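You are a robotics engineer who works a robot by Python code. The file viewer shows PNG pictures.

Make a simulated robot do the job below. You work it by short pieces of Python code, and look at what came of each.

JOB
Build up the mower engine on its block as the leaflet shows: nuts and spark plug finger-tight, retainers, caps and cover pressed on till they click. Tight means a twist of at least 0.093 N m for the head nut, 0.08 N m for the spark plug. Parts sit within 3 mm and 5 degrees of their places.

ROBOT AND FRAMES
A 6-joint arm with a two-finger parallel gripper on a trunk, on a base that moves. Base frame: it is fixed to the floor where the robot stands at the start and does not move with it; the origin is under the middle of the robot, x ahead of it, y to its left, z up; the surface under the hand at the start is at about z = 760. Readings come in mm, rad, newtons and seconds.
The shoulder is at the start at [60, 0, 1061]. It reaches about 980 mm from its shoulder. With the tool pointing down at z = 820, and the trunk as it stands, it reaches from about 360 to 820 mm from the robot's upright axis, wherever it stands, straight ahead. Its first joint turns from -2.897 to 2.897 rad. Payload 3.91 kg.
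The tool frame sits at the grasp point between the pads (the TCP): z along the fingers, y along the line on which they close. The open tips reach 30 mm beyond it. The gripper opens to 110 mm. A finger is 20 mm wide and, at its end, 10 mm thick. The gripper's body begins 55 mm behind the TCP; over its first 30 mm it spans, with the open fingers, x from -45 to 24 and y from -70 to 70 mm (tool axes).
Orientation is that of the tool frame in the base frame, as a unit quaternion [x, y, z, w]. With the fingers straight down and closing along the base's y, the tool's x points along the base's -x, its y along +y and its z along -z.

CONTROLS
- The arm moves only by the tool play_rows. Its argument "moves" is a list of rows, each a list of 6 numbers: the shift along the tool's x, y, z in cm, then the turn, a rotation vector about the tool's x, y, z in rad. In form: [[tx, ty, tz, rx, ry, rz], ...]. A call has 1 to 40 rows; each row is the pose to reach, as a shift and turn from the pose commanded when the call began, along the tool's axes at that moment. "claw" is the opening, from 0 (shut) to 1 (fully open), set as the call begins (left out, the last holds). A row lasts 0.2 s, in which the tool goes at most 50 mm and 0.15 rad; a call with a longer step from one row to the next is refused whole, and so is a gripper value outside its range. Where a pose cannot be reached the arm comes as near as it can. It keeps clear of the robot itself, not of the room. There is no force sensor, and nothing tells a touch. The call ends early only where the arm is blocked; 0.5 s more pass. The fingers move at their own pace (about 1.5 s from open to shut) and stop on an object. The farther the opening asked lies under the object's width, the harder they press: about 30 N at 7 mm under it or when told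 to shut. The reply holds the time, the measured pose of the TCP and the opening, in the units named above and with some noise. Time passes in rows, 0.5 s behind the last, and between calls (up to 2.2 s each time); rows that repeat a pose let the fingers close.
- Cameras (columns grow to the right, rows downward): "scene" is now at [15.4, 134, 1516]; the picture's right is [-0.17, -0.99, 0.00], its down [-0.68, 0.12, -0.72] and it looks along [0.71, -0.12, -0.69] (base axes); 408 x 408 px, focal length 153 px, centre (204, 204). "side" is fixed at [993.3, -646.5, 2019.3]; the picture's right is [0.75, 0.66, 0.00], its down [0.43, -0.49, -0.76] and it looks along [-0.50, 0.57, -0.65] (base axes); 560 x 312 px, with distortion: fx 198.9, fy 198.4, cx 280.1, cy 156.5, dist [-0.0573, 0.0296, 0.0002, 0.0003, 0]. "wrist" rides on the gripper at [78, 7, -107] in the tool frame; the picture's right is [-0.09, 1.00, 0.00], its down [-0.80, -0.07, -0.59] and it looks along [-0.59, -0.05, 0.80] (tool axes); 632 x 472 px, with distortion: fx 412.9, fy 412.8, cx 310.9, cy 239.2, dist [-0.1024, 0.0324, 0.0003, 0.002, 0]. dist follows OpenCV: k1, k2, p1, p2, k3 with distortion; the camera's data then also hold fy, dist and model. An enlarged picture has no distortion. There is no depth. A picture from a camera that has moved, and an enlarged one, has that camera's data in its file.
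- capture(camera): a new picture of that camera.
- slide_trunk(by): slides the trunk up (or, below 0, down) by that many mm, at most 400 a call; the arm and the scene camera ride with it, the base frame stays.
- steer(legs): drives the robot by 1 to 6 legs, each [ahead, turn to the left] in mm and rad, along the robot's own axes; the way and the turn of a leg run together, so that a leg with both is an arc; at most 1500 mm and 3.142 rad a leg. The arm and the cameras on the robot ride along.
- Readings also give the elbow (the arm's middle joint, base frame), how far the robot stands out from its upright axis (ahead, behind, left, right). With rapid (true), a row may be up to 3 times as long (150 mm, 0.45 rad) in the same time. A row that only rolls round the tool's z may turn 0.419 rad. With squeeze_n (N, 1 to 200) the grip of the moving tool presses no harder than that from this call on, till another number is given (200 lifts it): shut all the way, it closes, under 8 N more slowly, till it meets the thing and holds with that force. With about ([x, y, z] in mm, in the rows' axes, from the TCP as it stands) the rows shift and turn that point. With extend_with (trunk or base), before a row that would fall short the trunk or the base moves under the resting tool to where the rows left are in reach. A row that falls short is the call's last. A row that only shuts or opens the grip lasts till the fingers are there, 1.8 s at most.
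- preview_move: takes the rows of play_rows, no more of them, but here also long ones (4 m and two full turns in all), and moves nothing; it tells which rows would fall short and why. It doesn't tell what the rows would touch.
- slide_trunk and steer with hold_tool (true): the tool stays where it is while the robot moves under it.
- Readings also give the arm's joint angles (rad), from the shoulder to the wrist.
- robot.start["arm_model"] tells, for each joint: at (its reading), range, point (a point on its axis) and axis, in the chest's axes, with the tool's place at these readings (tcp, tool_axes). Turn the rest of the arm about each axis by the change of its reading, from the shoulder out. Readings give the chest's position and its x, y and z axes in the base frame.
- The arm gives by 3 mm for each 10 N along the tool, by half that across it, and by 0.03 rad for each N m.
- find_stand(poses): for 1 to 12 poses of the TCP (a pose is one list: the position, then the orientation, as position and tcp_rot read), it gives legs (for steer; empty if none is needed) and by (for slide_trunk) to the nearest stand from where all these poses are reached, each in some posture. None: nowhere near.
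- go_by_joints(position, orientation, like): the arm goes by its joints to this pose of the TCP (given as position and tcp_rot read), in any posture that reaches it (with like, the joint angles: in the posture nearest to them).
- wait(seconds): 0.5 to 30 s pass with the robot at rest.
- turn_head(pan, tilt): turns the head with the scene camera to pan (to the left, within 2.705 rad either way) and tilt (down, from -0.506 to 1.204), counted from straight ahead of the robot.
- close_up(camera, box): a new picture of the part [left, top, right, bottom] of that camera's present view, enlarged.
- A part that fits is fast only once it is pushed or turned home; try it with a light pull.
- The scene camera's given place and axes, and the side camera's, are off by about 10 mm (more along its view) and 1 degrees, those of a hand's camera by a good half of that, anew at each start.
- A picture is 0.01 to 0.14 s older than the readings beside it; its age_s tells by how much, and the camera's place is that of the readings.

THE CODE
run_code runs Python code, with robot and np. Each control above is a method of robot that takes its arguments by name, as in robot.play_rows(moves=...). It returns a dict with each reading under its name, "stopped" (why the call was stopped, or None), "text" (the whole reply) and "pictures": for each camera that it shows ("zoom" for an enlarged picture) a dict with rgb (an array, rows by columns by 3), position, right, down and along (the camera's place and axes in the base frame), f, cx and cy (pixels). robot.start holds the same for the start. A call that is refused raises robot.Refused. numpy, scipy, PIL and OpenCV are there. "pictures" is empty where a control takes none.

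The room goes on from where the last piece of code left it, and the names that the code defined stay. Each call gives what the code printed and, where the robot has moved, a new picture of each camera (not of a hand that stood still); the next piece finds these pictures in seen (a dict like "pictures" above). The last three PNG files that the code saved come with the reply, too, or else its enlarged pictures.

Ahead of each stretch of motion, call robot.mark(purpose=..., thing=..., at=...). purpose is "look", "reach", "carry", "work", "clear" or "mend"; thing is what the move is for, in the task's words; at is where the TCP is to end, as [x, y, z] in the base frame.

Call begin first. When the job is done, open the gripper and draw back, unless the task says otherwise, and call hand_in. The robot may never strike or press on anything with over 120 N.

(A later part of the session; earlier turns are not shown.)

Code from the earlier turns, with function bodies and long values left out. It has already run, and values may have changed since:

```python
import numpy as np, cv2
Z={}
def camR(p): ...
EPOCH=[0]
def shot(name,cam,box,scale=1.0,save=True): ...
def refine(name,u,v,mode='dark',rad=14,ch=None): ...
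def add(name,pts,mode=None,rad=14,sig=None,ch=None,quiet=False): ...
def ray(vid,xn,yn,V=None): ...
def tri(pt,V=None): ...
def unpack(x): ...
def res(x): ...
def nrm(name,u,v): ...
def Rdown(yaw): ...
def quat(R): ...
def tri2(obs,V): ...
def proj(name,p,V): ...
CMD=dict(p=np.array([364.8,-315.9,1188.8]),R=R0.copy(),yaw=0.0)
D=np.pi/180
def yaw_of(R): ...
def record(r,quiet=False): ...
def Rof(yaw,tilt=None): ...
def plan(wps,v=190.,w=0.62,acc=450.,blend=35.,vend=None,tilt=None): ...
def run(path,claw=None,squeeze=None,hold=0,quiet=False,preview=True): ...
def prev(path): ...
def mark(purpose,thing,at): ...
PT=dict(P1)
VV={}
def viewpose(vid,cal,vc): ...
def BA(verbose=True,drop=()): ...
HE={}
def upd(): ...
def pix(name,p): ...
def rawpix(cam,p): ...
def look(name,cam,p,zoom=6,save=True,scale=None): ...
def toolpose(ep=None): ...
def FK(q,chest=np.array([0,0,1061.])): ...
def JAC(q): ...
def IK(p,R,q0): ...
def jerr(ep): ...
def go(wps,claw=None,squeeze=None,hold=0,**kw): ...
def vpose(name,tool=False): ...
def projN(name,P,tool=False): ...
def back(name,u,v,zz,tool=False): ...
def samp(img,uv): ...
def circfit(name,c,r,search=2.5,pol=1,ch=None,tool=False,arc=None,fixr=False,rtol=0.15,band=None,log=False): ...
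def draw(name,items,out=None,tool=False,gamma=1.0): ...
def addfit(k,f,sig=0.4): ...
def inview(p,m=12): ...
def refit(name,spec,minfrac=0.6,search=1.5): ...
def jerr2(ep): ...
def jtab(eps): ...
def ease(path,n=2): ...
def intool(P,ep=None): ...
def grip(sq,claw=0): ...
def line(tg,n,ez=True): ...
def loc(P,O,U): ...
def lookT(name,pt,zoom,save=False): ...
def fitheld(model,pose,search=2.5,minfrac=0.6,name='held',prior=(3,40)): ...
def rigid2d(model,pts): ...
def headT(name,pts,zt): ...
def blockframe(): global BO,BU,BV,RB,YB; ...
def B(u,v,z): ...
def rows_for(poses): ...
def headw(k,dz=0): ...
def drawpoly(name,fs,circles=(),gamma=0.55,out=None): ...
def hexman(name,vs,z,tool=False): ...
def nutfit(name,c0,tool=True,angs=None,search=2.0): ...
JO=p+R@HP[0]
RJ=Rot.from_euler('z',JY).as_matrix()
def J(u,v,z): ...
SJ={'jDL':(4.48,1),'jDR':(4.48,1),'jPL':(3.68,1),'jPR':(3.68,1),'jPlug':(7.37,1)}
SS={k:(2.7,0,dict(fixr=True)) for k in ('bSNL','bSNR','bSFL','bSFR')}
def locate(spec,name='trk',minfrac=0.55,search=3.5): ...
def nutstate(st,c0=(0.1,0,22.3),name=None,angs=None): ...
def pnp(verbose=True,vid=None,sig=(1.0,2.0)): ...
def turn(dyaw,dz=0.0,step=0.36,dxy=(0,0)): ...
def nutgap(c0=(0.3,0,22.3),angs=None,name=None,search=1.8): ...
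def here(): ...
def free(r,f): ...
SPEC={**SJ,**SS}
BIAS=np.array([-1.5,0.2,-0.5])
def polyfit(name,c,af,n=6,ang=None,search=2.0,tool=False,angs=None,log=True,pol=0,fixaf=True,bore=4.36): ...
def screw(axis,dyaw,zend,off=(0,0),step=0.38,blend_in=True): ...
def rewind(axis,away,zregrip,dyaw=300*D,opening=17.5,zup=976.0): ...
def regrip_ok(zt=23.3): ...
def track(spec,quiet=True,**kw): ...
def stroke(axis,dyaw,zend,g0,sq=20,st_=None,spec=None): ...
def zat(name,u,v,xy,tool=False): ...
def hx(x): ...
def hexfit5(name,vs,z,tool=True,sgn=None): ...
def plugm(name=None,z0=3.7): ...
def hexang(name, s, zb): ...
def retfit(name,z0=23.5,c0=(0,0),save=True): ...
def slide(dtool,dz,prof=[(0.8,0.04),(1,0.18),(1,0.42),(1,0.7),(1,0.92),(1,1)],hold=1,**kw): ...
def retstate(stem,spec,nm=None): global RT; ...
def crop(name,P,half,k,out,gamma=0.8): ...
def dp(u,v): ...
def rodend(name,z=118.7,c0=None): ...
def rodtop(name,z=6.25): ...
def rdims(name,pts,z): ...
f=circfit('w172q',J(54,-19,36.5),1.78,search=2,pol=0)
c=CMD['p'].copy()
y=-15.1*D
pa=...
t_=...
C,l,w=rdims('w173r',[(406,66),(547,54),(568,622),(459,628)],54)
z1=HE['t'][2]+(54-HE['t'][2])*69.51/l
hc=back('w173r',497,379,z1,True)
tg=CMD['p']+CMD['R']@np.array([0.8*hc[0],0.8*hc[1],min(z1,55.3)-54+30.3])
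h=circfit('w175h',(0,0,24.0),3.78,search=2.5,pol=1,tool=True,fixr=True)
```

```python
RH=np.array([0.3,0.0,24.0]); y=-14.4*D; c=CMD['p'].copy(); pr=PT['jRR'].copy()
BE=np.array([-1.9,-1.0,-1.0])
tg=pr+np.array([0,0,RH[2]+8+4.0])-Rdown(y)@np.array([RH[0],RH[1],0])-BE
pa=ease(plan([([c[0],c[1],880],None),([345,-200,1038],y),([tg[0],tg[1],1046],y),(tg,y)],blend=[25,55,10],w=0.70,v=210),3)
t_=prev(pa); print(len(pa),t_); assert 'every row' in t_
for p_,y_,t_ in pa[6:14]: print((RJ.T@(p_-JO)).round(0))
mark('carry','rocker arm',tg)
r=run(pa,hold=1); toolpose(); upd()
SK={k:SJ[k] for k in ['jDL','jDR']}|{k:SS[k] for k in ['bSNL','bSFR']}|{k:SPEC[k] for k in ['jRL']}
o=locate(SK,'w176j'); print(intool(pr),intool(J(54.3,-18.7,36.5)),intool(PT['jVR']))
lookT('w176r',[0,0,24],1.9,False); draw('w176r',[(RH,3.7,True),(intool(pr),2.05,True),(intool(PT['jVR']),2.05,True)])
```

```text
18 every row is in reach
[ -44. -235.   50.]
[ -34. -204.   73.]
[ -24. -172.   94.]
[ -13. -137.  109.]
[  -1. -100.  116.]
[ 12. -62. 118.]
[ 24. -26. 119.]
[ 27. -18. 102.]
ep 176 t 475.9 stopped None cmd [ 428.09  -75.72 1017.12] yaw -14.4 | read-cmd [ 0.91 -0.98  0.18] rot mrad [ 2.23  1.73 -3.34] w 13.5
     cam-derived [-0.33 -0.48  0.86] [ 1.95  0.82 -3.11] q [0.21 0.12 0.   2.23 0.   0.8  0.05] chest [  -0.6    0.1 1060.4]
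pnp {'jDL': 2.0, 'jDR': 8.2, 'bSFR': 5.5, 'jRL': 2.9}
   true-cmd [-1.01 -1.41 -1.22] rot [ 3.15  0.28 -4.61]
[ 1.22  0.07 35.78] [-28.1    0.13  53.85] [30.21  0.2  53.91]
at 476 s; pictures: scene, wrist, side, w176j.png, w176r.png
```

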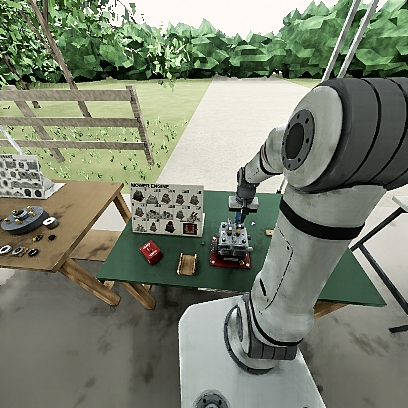

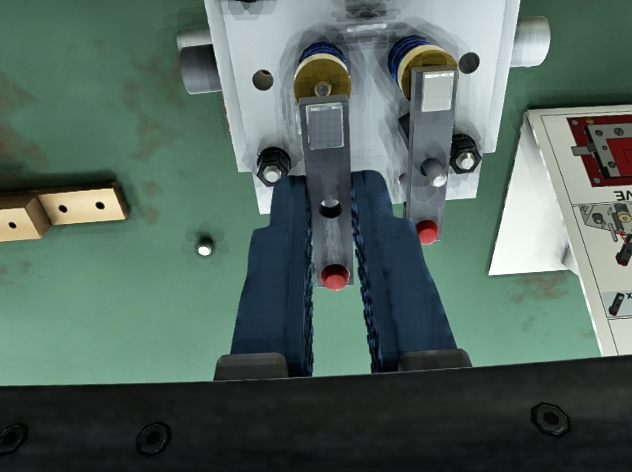

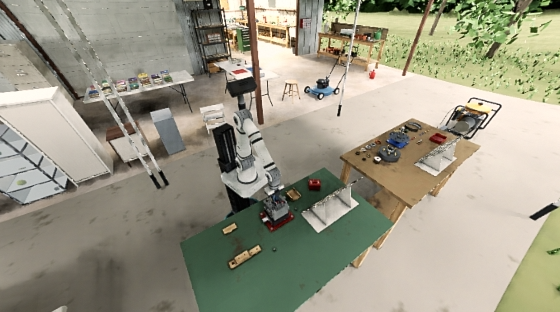

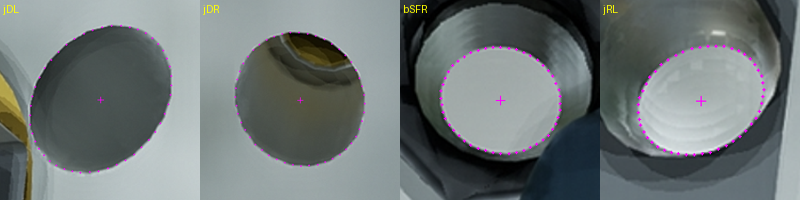

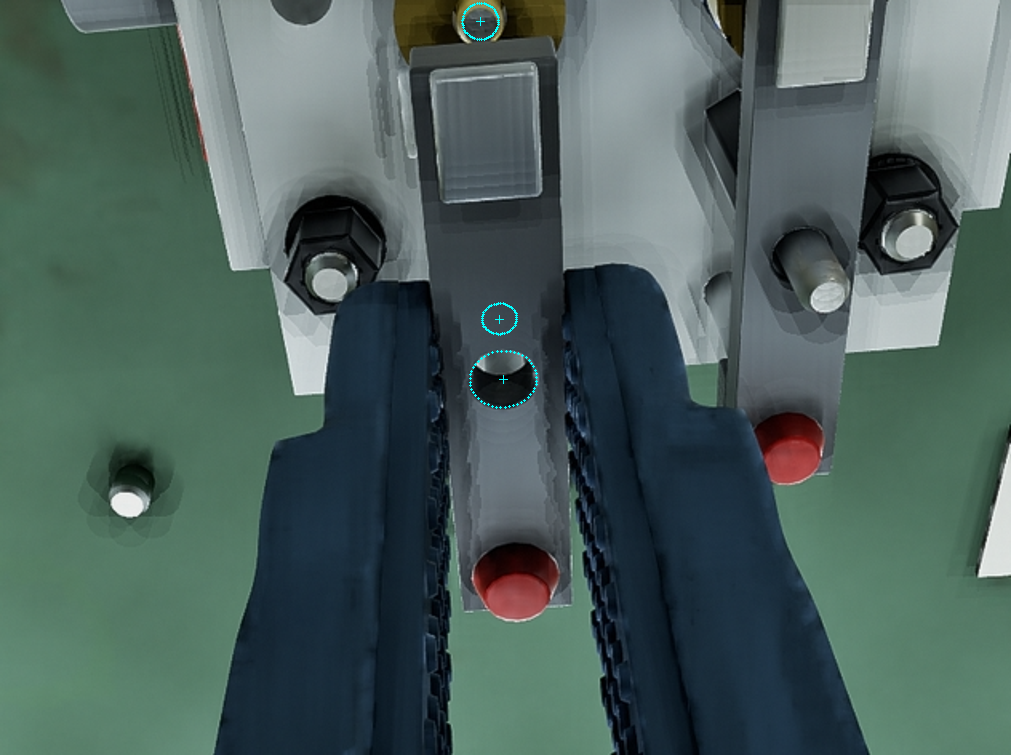

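```python
mark('carry','rocker arm',CMD['p']-[0,0,22])
SK={k:SJ[k] for k in ['jDL','jDR']}|{k:SS[k] for k in ['bSNL']}|{k:SPEC[k] for k in ['jRL']}
r=slide((0.6,0.0),11.0,prof=[(0.9,0.03),(1,0.15),(1,0.38),(1,0.66),(1,0.9),(1,1)]); toolpose(); upd()
o=locate(SK,None); s=intool(pr); print(s,intool(J(54.3,-18.7,36.5)))
lookT('w177h',[0,0,24],5,False); draw('w177h',[(RH,3.7,True),(s,2.05,True)])
if s[2]<26.5 and abs(s[1])<0.9 and abs(s[0]-RH[0])<1.1:
    r=slide((0.5*(s[0]-RH[0]),0.5*s[1]),s[2]-14.2,prof=[(0.7,0.12),(1,0.36),(1,0.62),(1,0.84),(1,0.96),(1,1)]); toolpose(); upd()
    o=locate(SK|{'jRR':SPEC['jRR']},None); s=intool(pr); print(s,'rocker top over head',54.6+s[2]-24)
    lookT('w178r',[0,0,24],1.9,False); draw('w178r',[(RH,3.7,True),(s,2.05,True)])
    look('d178','side',pr,6,save=False); crop('d178',J(40,0,35),40,10,'a.png')
```

```text
ep 177 t 477.6 stopped None cmd [ 427.51  -75.57 1006.12] yaw -14.4 | read-cmd [-0.91 -0.23  0.08] rot mrad [ 1.23 -6.2  -5.32] w 13.5
     cam-derived [-0.59 -1.92 -0.46] [ 0.55 -6.4  -3.58] q [0.21 0.13 0.   2.24 0.   0.76 0.05] chest [  -0.1    0.2 1060.3]
pnp {'jDL': 1.9, 'jDR': 1.3, 'jRL': 0.4}
   true-cmd [-1.81 -1.39  0.31] rot [  3.01  -6.61 -12.84]
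[ 0.04  0.24 26.32] [-29.16   0.51  44.58]
ep 178 t 479.1 stopped None cmd [427.67 -75.49 994.01] yaw -14.4 | read-cmd [0.13 0.19 0.29] rot mrad [ 4.22  1.48 -3.34] w 13.5
     cam-derived [-0.24 -0.08  0.48] [ 3.83 -1.25 -1.26] q [0.2  0.16 0.   2.25 0.   0.73 0.05] chest [  -0.6    0.3 1060.3]
pnp {'jDL': 1.9, 'jDR': 1.1, 'jRL': 0.3, 'jRR': 0.8}
   true-cmd [-1.67 -0.87 -0.49] rot [  4.89  -1.28 -12.97]
[ 0.02 -0.37 13.39] rocker top over head 43.99343866988062
at 479 s; pictures: scene, wrist, side, w177h.png, w178r.png, a.png
```

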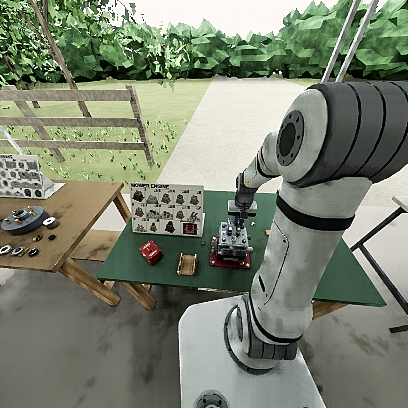

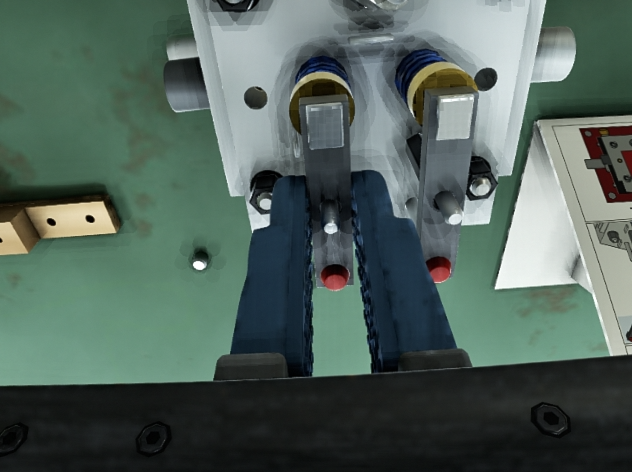

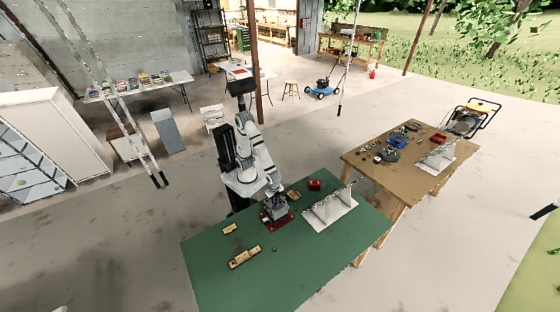

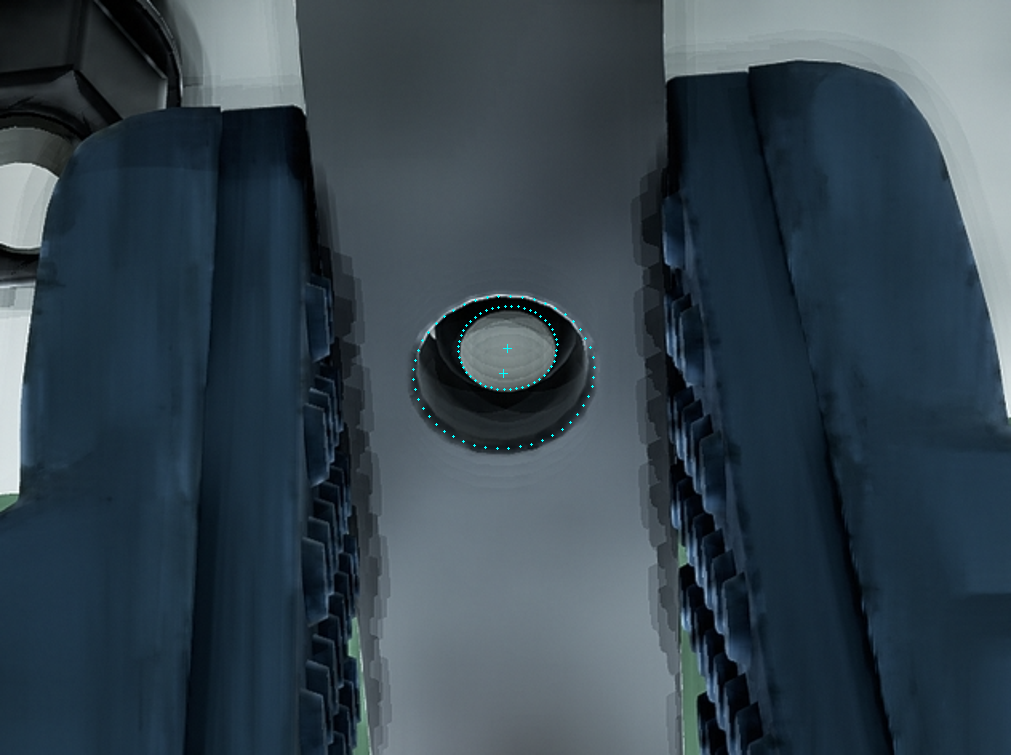

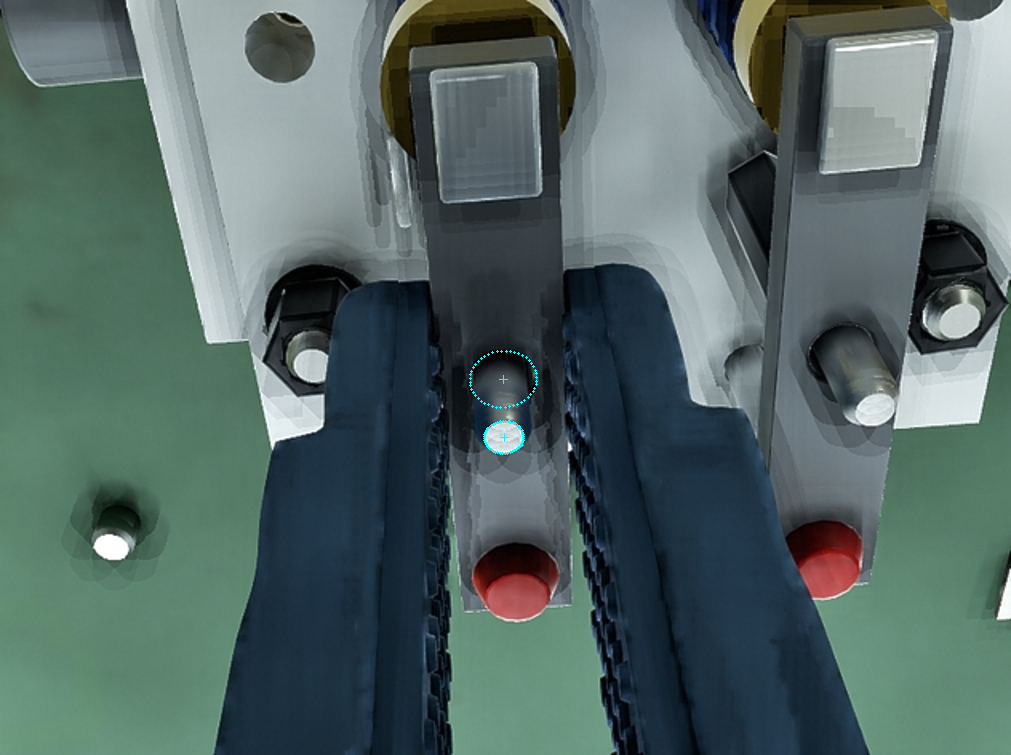

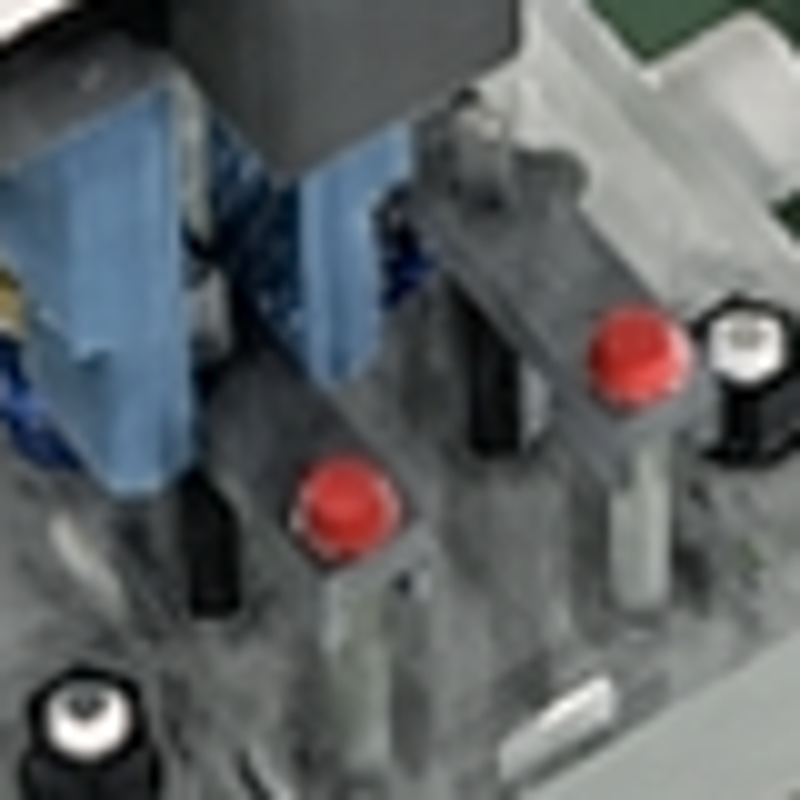

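```python
look('w178l','wrist',J(25,19,48),6,save=False)
for z in (43,44,45,46):
    h=circfit('w178l',J(25,19,z),3.75,search=0.8,pol=0,arc=(165-130,165+100),fixr=True); print(z,None if h is None else (RJ.T@(h['c']-JO),h['frac']))
draw('w178l',[(J(25,19,44.5),3.0),(J(25,19,44.5),3.75),(J(25,19,54.6),2.05)])
# red buttons and pads from wrist + side
look('d178','side',pr,6,save=False); u0,v0=projN('d178',J(40,0,35),False); sc=Z['d178']['scale']
def dq(u,v): return ((int(u0-40)+u/10)*sc,(int(v0-40)+v/10)*sc)
for nm,a,b in [('R',(518,597),(347,503)),('L',(827,575),(637,347))]:
    p,e=tri2([('w178r',*a),('d178',*dq(*b))],VV); print(nm,RJ.T@(p-JO),e)
for nm,pts in [('R',[(430,70),(538,61),(542,194),(441,203)]),('L',[(827,37),(938,29),(921,166),(819,173)])]:
    for z in (45.5,46.5):
        C=np.array([RJ.T@(back('w178r',u,v,JO[2]+z)-JO) for u,v in pts]); print(nm,z,C.mean(0),np.linalg.norm(C[0]-C[1]),np.linalg.norm(C[1]-C[2]),np.linalg.norm(C[2]-C[3]),np.linalg.norm(C[3]-C[0]))
```

```text
43 (array([25.16, 18.88, 43.  ]), np.float64(0.5666666666666667))
44 (array([24.59, 18.57, 44.  ]), np.float64(0.5333333333333333))
45 (array([24.84, 19.14, 45.  ]), np.float64(0.5111111111111111))
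46 (array([24.24, 18.8 , 46.  ]), np.float64(0.5222222222222223))
R [ 54.78 -18.03  47.06] [0.59, 0.59]
L [55.16 19.8  46.37] [0.49, 0.49]
R 45.5 [ -4.06 -18.52  45.5 ] 9.97243363885276 13.103429700744515 9.98416562563623 13.214771764315307
R 46.5 [ -4.45 -18.53  46.5 ] 9.883516461845888 12.986595633926658 9.895143842754477 13.096944938625024
L 45.5 [-3.84 18.09 45.5 ] 9.988341392414895 13.179280157880925 9.831968346222345 13.19273579163717
L 46.5 [-4.24 17.75 46.5 ] 9.899282377157652 13.061769785883463 9.74430359943867 13.075105445217027
at 479 s; pictures: w178l.png
```

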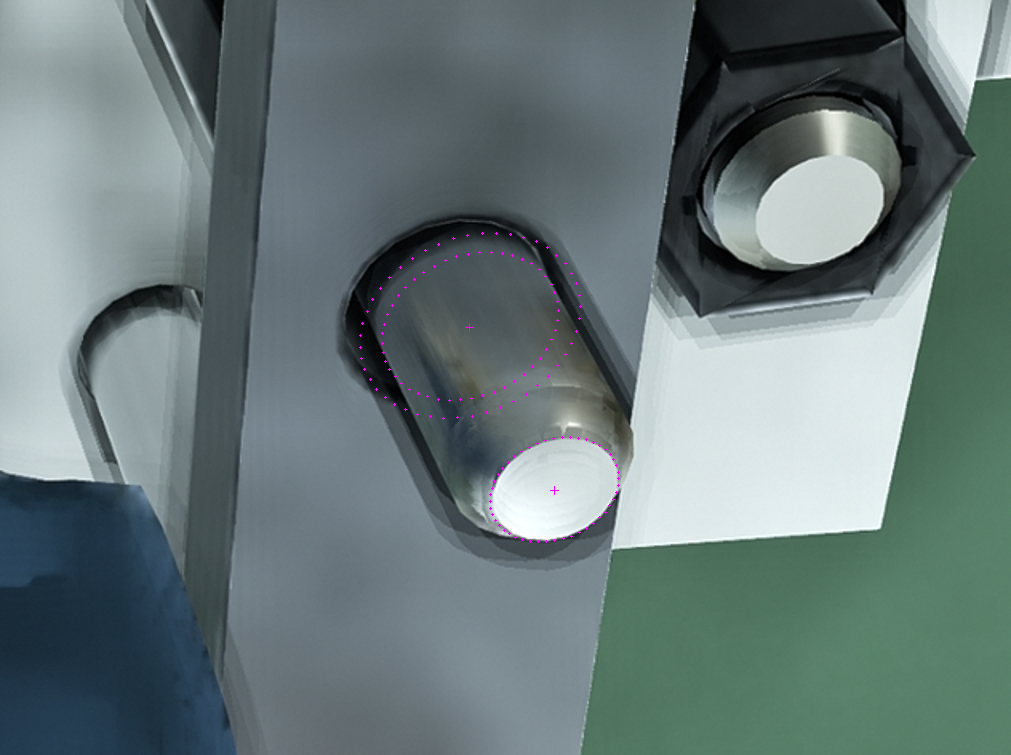

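```python
shot('w178s','wrist',[470,0,632,121],1.6)
look('s178','scene',J(10,90,-60),6); 
for k in ('cap1','cap2'): print(k,RJ.T@(PT[k]-JO))
print([k for k in Z if k.startswith('w1') and Z[k]['vid'][1] in (100,101,102,110)])
```

```text
cap1 [ 207.82 -148.58 -153.01]
cap2 [  38.28  148.48 -152.99]
['w100_jDL', 'w100_jDR', 'w100_jPL', 'w100_jPR', 'w100_jPlug', 'w100_bSNR', 'w100_bSFR', 'w100_jRR', 'w100_jRL', 'w100_jVR', 'w100_jVL', 'w100_bSNL', 'w100n', 'w101_jDL', 'w101_jPL', 'w101_jPR', 'w101_bSNL', 'w101n', 'w102n', 'w102_jDL', 'w102_jPL', 'w102_jPR', 'w102_bSNL', 'w110n', 'w110_jDL', 'w110_jPlug', 'w110_bSNL', 'w110t', 'w110c']
at 479 s; pictures: w178s.png, s178.png
```

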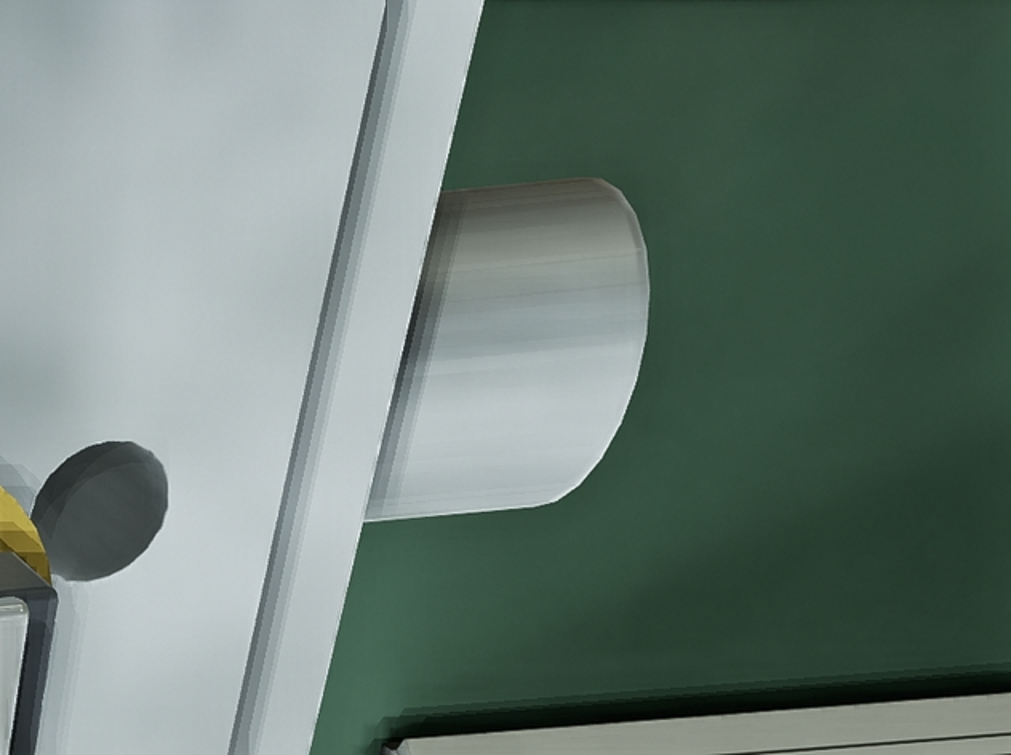

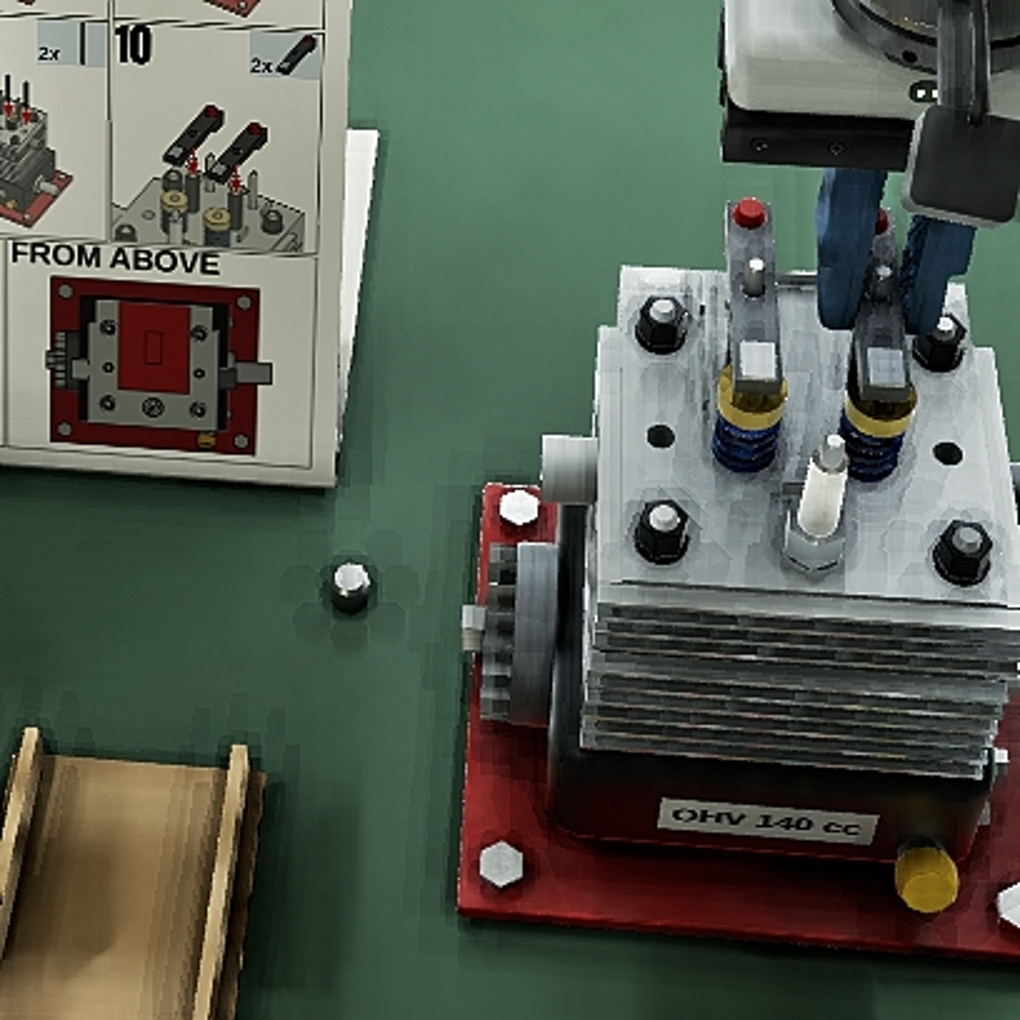

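```python
c=CMD['p'].copy(); y=-14.9*D; tg=PT['cap1']+[0,0,55]-BIAS
pa=[here()]+ease(plan([([c[0],c[1],1036],None),([515,-185,1015],y),([tg[0],tg[1],900],y),(tg,y)],blend=[14,50,30],w=0.70,v=220),3)
t_=prev(pa); print(len(pa),t_); assert 'every row' in t_
for p_,y_,t_ in pa[:10]: print((RJ.T@(p_-JO)).round(0))
mark('reach','rocker cap',tg)
r=run(pa,claw=21,hold=1); toolpose(); upd()
lookT('w179c',[0,0,58],6,True)
look('d179','side',J(30,0,35),6,save=False); crop('d179',J(30,0,30),50,8,'a.png')
```

```text
16 every row is in reach
[ 26. -17.  68.]
[ 26. -17.  76.]
[ 27. -18.  99.]
[ 54. -38. 105.]
[ 87. -62.  99.]
[119. -85.  90.]
[ 147. -105.   69.]
[ 170. -121.   39.]
[ 189. -135.    6.]
[ 205. -145.  -30.]
ep 179 t 482.9 stopped None cmd [ 570.36 -249.4   828.02] yaw -14.9 | read-cmd [-1.16 -0.2  -0.42] rot mrad [2.24 1.72 5.39] w 21.2
     cam-derived [-1.3  -1.91  0.55] [3.16 0.67 5.01] q [ 0.46  0.81  0.    1.69  0.    0.64 -0.2 ] chest [  -0.5    0.3 1060.3]
at 483 s; pictures: scene, wrist, side, w179c.png, a.png
```

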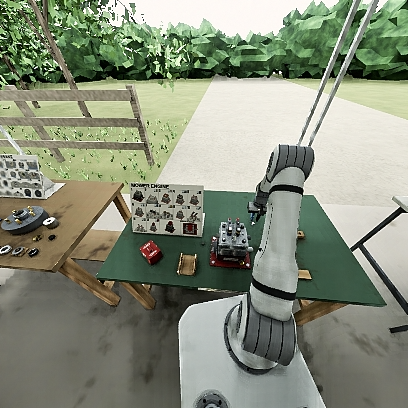

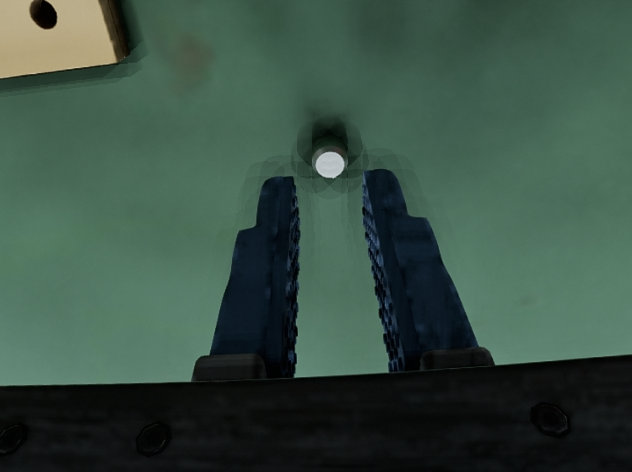

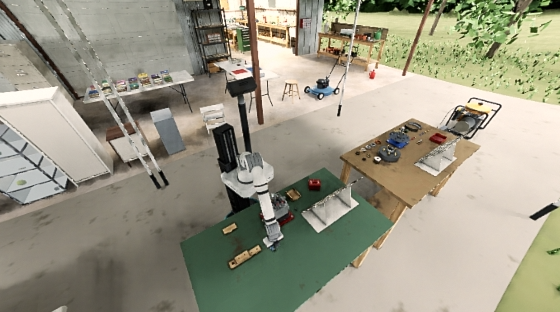

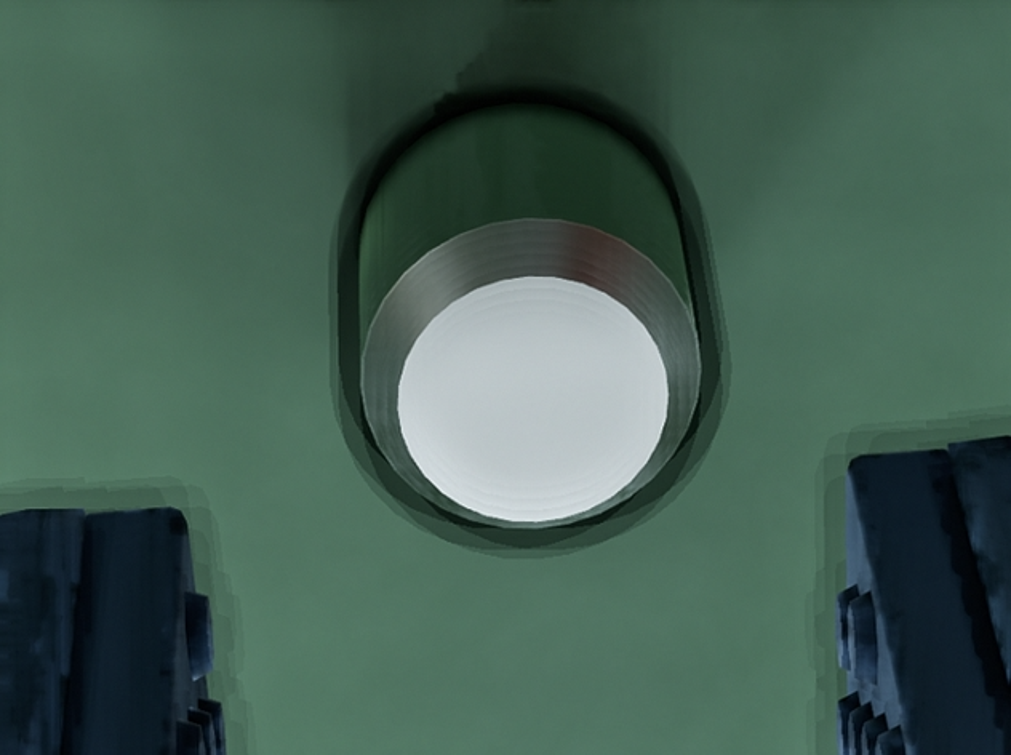

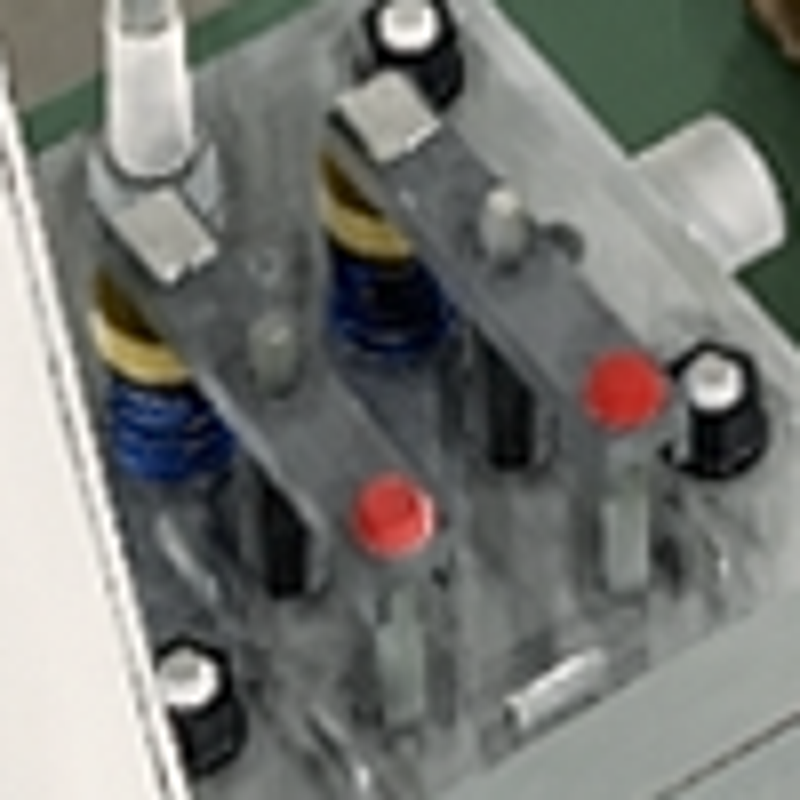

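```python
for z in (54,55,56):
    t=circfit('w179c',back('w179c',533,398,z,True),5.5,search=0.3,pol=-1,tool=True); w=np.linalg.norm(back('w179c',362,385,z+1.8,True)-back('w179c',700,360,z+1.8,True))
    print(z,t['c'],t['r'],'body dia',w,'chamfer',zat('w179c',535,218,t['c'][:2]+[w/2,0.5],True),'bottom',zat('w179c',525,103,t['c'][:2]+[w/2,0.5],True))
```

```text
54 [ 0.98  1.05 54.  ] 5.466133950667609 body dia 13.797909426074838 chamfer [ 7.88  1.6  56.28] bottom [ 7.88  1.65 67.93]
55 [ 0.48  1.07 55.  ] 5.504174530022824 body dia 13.892764636040402 chamfer [ 7.43  1.62 57.3 ] bottom [ 7.43  1.66 69.03]
56 [-0.02  1.08 56.  ] 5.542215401437135 body dia 13.987619846005964 chamfer [ 6.97  1.63 58.32] bottom [ 6.97  1.68 70.13]
at 483 s; pictures: none, as the robot has not moved
```

```python
tg=CMD['p']+CMD['R']@np.array([0.4,0.85,35.3])
mark('reach','rocker cap',tg)
r=run(ease(plan([(tg,None)],v=110),2))
r=grip(200); toolpose(); upd()
CR=5.5
def capfit(name,c0=(0,0,19.5),save=True):
    lookT(name,[0,0,c0[2]+6],5.5,False)
    t=circfit(name,c0,5.5,search=2.5,pol=0,tool=True,rtol=0.04); c=HE['t']+(t['c']-HE['t'])*CR/t['r']
    print('cap top',c,'frac %.2f'%t['frac'])
    if save: draw(name,[t,(c+[0,0,14],6.95,True)],gamma=0.8)
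    return c
CT=capfit('w181c')
assert 11.5<r['width']<14.2 and abs(CT[0])<2 and 17.5<CT[2]<22
y=-14.6*D; c=CMD['p'].copy()
BE=np.array([-1.6,-1.0,-0.5])
tg=pr+np.array([0,0,CT[2]+14+4.0])-Rdown(y)@np.array([CT[0],CT[1],0])-BE
pa=ease(plan([([c[0],c[1],880],None),([505,-170,1035],y),([tg[0],tg[1],1044],y),(tg,y)],blend=[25,45,10],w=0.70,v=210),3)
t_=prev(pa); print(len(pa),t_); assert 'every row' in t_
for p_,y_,t_ in pa[5:12]: print((RJ.T@(p_-JO)).round(0))
mark('carry','rocker cap',tg)
r=run(pa,hold=1); toolpose(); upd()
SK={k:SJ[k] for k in ['jDL','jDR']}|{k:SS[k] for k in ['bSNL']}|{k:SPEC[k] for k in ['jRL']}
o=locate(SK,'w182j'); s=intool(pr); print(s)
CT=capfit('w182c',CT,False); lookT('w182d',[0,0,36],5,False); draw('w182d',[(CT,5.5,True),(CT+[0,0,14],6.95,True),(s,2.05,True),(s+[0,0,11],3.0,True)])
```

```text
ep 180 t 484.0 stopped None cmd [ 570.19 -248.48  792.72] yaw -14.9 | read-cmd [-0.29 -1.12 -1.72] rot mrad [2.24 1.72 5.39] w 21.2
     cam-derived [-1.41 -0.77 -0.44] [2.71 2.1  3.82] q [ 0.46  0.88  0.    1.68  0.    0.58 -0.2 ] chest [  -0.5    0.3 1060.3]
ep 181 t 484.8 stopped None cmd [ 570.19 -248.48  792.72] yaw -14.9 | read-cmd [-0.09 -1.22 -1.82] rot mrad [ 0.   0.  -2.8] w 12.7
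     cam-derived [-1.01 -0.47 -0.14] [ 2.37  0.78 -5.18] q [ 0.46  0.88  0.    1.68  0.    0.58 -0.2 ] chest [  -0.5    0.3 1060.3]
cap top [ 0.35 -0.03 18.69] frac 1.00
15 every row is in reach
[ 156. -110.   52.]
[133. -94.  84.]
[105. -74. 108.]
[ 72. -50. 114.]
[ 39. -26. 117.]
[ 27. -18. 103.]
[ 26. -17.  95.]
ep 182 t 488.1 stopped None cmd [ 427.85  -75.71 1017.31] yaw -14.6 | read-cmd [-0.15 -0.19 -1.31] rot mrad [ 1.73 -2.24 -1.83] w 12.7
     cam-derived [-0.1  -1.07  0.12] [ 1.27 -2.2  -0.95] q [0.2  0.12 0.   2.23 0.   0.79 0.05] chest [  -0.6    0.3 1060.3]
pnp {'jDL': 2.0, 'jDR': 1.1, 'jRL': 0.7}
   true-cmd [-1.64 -1.15 -1.86] rot [ 2.99 -2.09 -9.91]
[ 0.4   0.01 35.33]
cap top [ 0.39 -0.02 18.6 ] frac 0.94
at 488 s; pictures: scene, wrist, side, w181c.png, w182j.png, w182d.png
```

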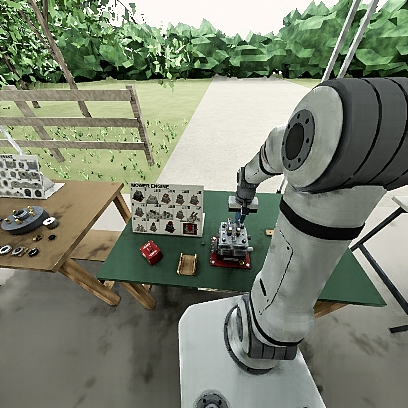

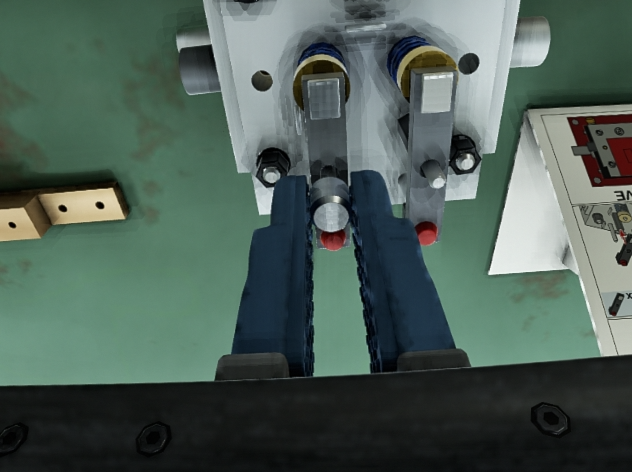

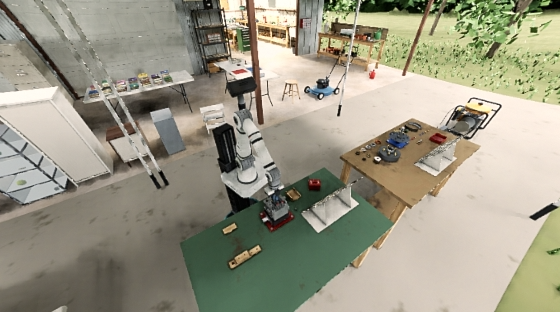

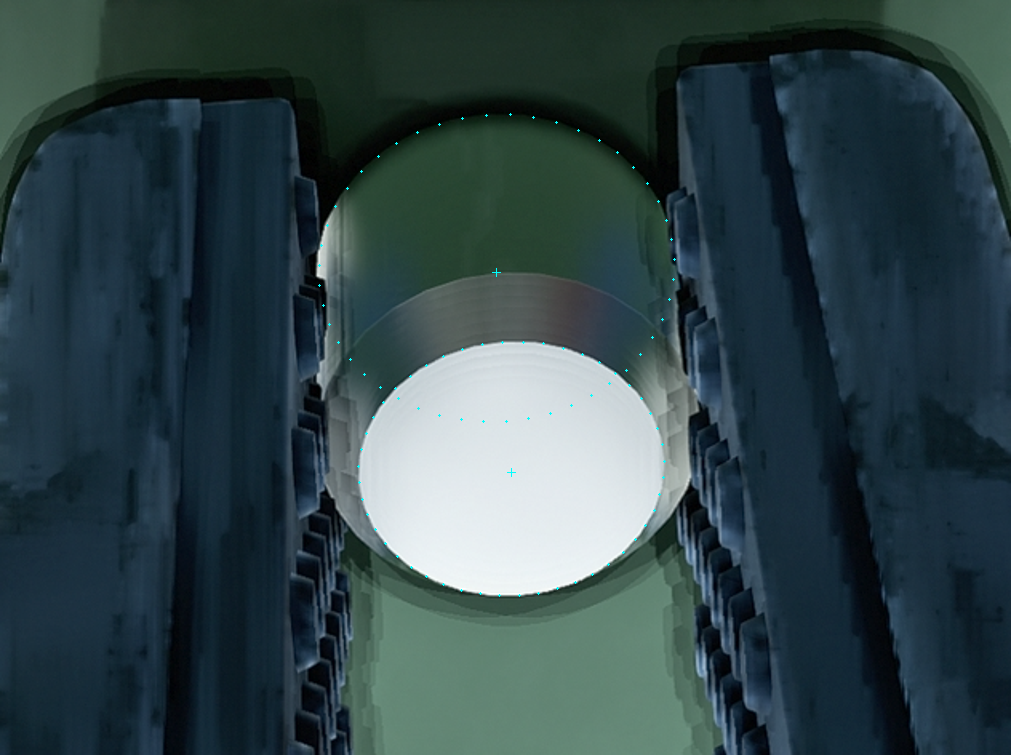

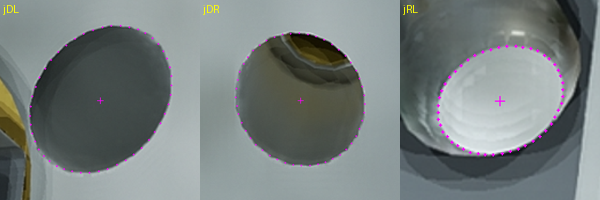

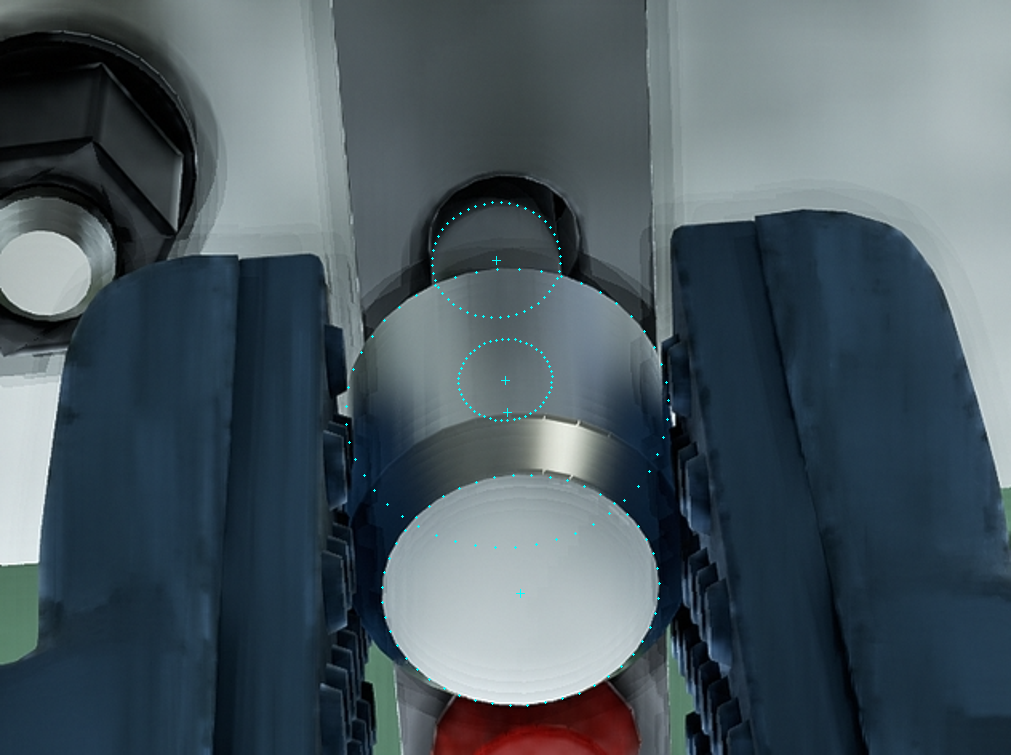

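```python
def capstate(pin,spec):
    global CT
    toolpose(); upd(); track(spec,minfrac=0.55,search=3.5,name=None); pnp(False); s=intool(pin); nm=f'w{EPOCH[0]}c'
    CT=capfit(nm,CT,False); p,R=toolpose()
    print('pin',s,'| cap top over head %.2f, bottom %.2f'%(54.6+s[2]-CT[2],54.6+s[2]-CT[2]-14),'| true-cmd',p-CMD['p'])
    draw(nm,[(CT,5.5,True),(CT+[0,0,14],6.95,True)]); return s
mark('work','rocker cap',CMD['p']-[0,0,14])
r=slide((0.0,0.0),8.0)
s=capstate(pr,SK)
if s[2]<CT[2]+14-3.2:
    zh=pr[2]+CT[2]+3.0+0.5
    r=slide((0,0),CMD['p'][2]-zh+4.5,prof=[(1,0.1),(1,0.3),(1,0.5),(1,0.7),(1,0.88),(1,1)])
    s=capstate(pr,SK)
```

```text
ep 183 t 489.6 stopped None cmd [ 427.85  -75.71 1009.31] yaw -14.6 | read-cmd [-0.75  0.31 -0.11] rot mrad [ 1.73 -2.24  0.15] w 12.7
     cam-derived [ 0.3  -1.16 -0.93] [ 3.1  -2.15 -0.86] q [0.21 0.13 0.   2.24 0.   0.77 0.05] chest [  -0.6    0.4 1060.2]
cap top [ 0.36 -0.02 18.64] frac 0.94
pin [ 0.79  0.39 28.26] | cap top over head 64.23, bottom 50.23 | true-cmd [-1.34 -1.64 -0.92]
ep 184 t 491.1 stopped None cmd [427.85 -75.71 997.76] yaw -14.6 | read-cmd [-0.15 -0.19  3.84] rot mrad [ 1.22 -6.2  -1.83] w 12.7
     cam-derived [-1.   -0.91  5.12] [ 2.21 -7.36 -2.89] q [0.2  0.14 0.   2.25 0.   0.74 0.05] chest [  -1.8   -0.2 1060.4]
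cap top [ 0.22 -0.02 18.8 ] frac 0.94
pin [ 0.46  0.03 21.37] | cap top over head 57.16, bottom 43.16 | true-cmd [-1.68 -1.15  3.73]
at 491 s; pictures: scene, wrist, side, w183c.png, w184c.png
```

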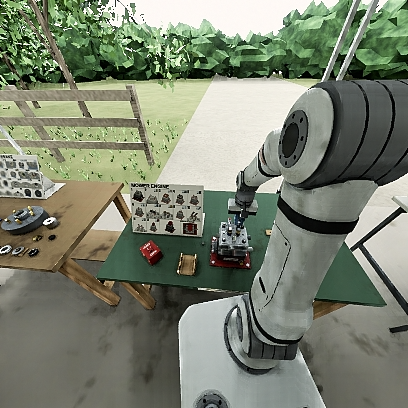

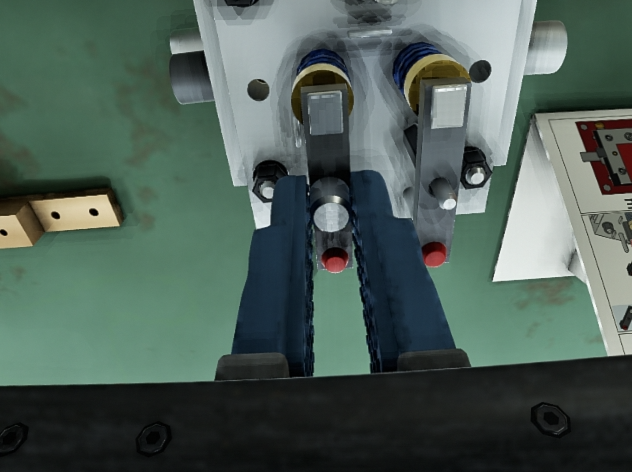

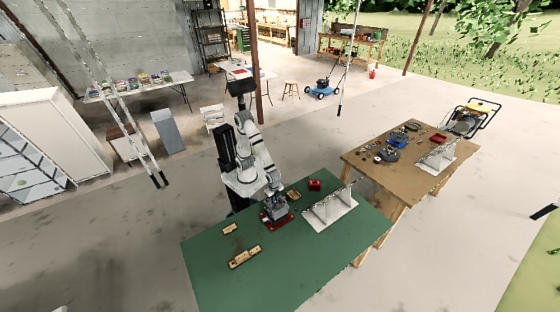

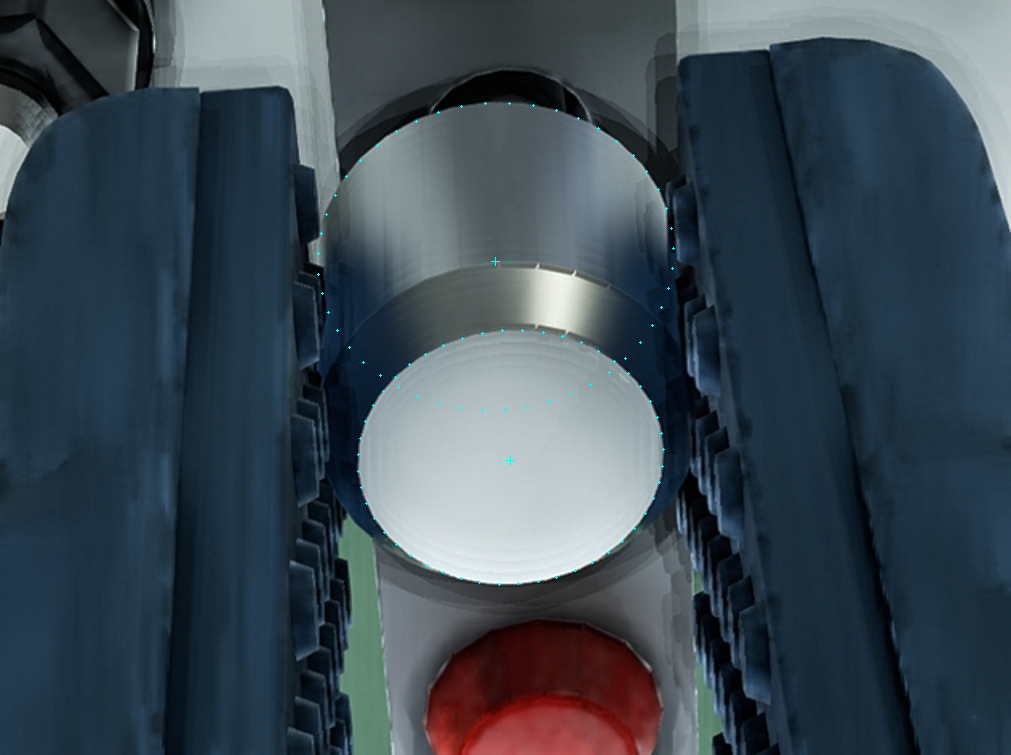

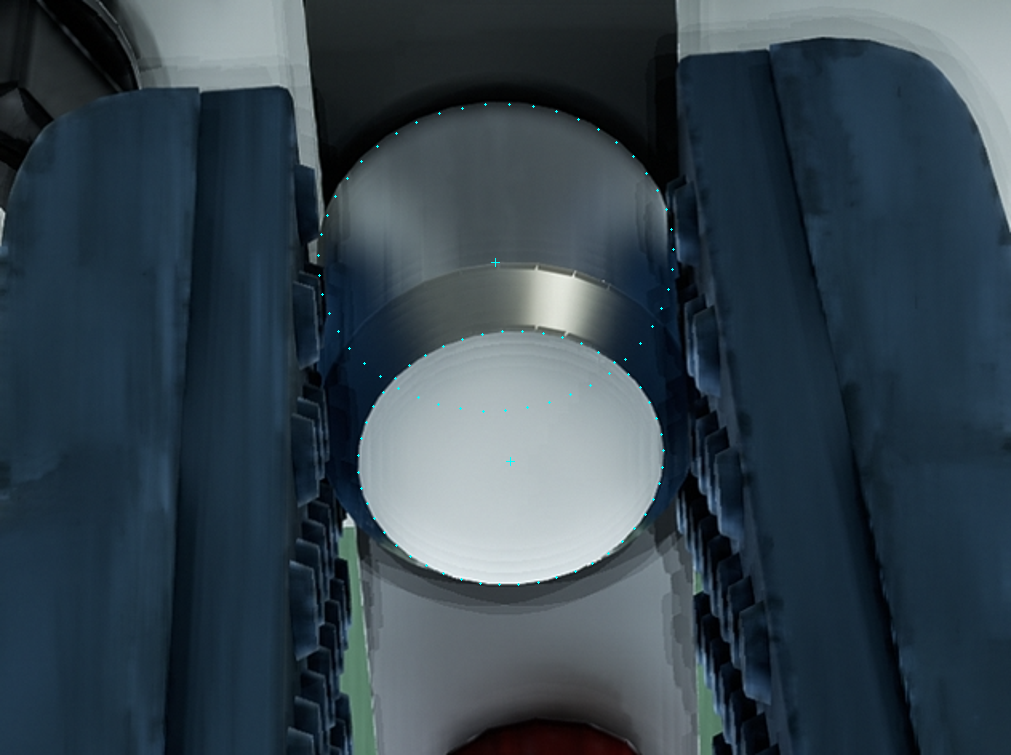

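```python
r=slide((0,0),CMD['p'][2]-(pr[2]+s[2]+3.2),prof=[(1,0.2),(1,0.55),(1,0.85),(1,1)])
s=capstate(pr,SK)
look('s185c','scene',PT['cap2'],6,save=False); draw('s185c',[(PT['cap2']+[0,0,1],5.5)])
```

```text
ep 185 t 492.2 stopped None cmd [ 427.85  -75.71 1004.69] yaw -14.6 | read-cmd [-0.15 -0.29 -3.09] rot mrad [ 3.71 -2.49 -1.83] w 12.7
     cam-derived [-0.65 -1.1  -3.31] [ 3.13 -4.98 -2.8 ] q [0.21 0.14 0.   2.25 0.01 0.75 0.04] chest [   1.4   -0.5 1060.4]
cap top [ 0.19 -0.01 18.84] frac 0.94
pin [ 0.56  0.01 21.28] | cap top over head 57.04, bottom 43.04 | true-cmd [-1.53 -1.2  -3.28]
at 492 s; pictures: scene, wrist, side, w185c.png, s185c.png
```

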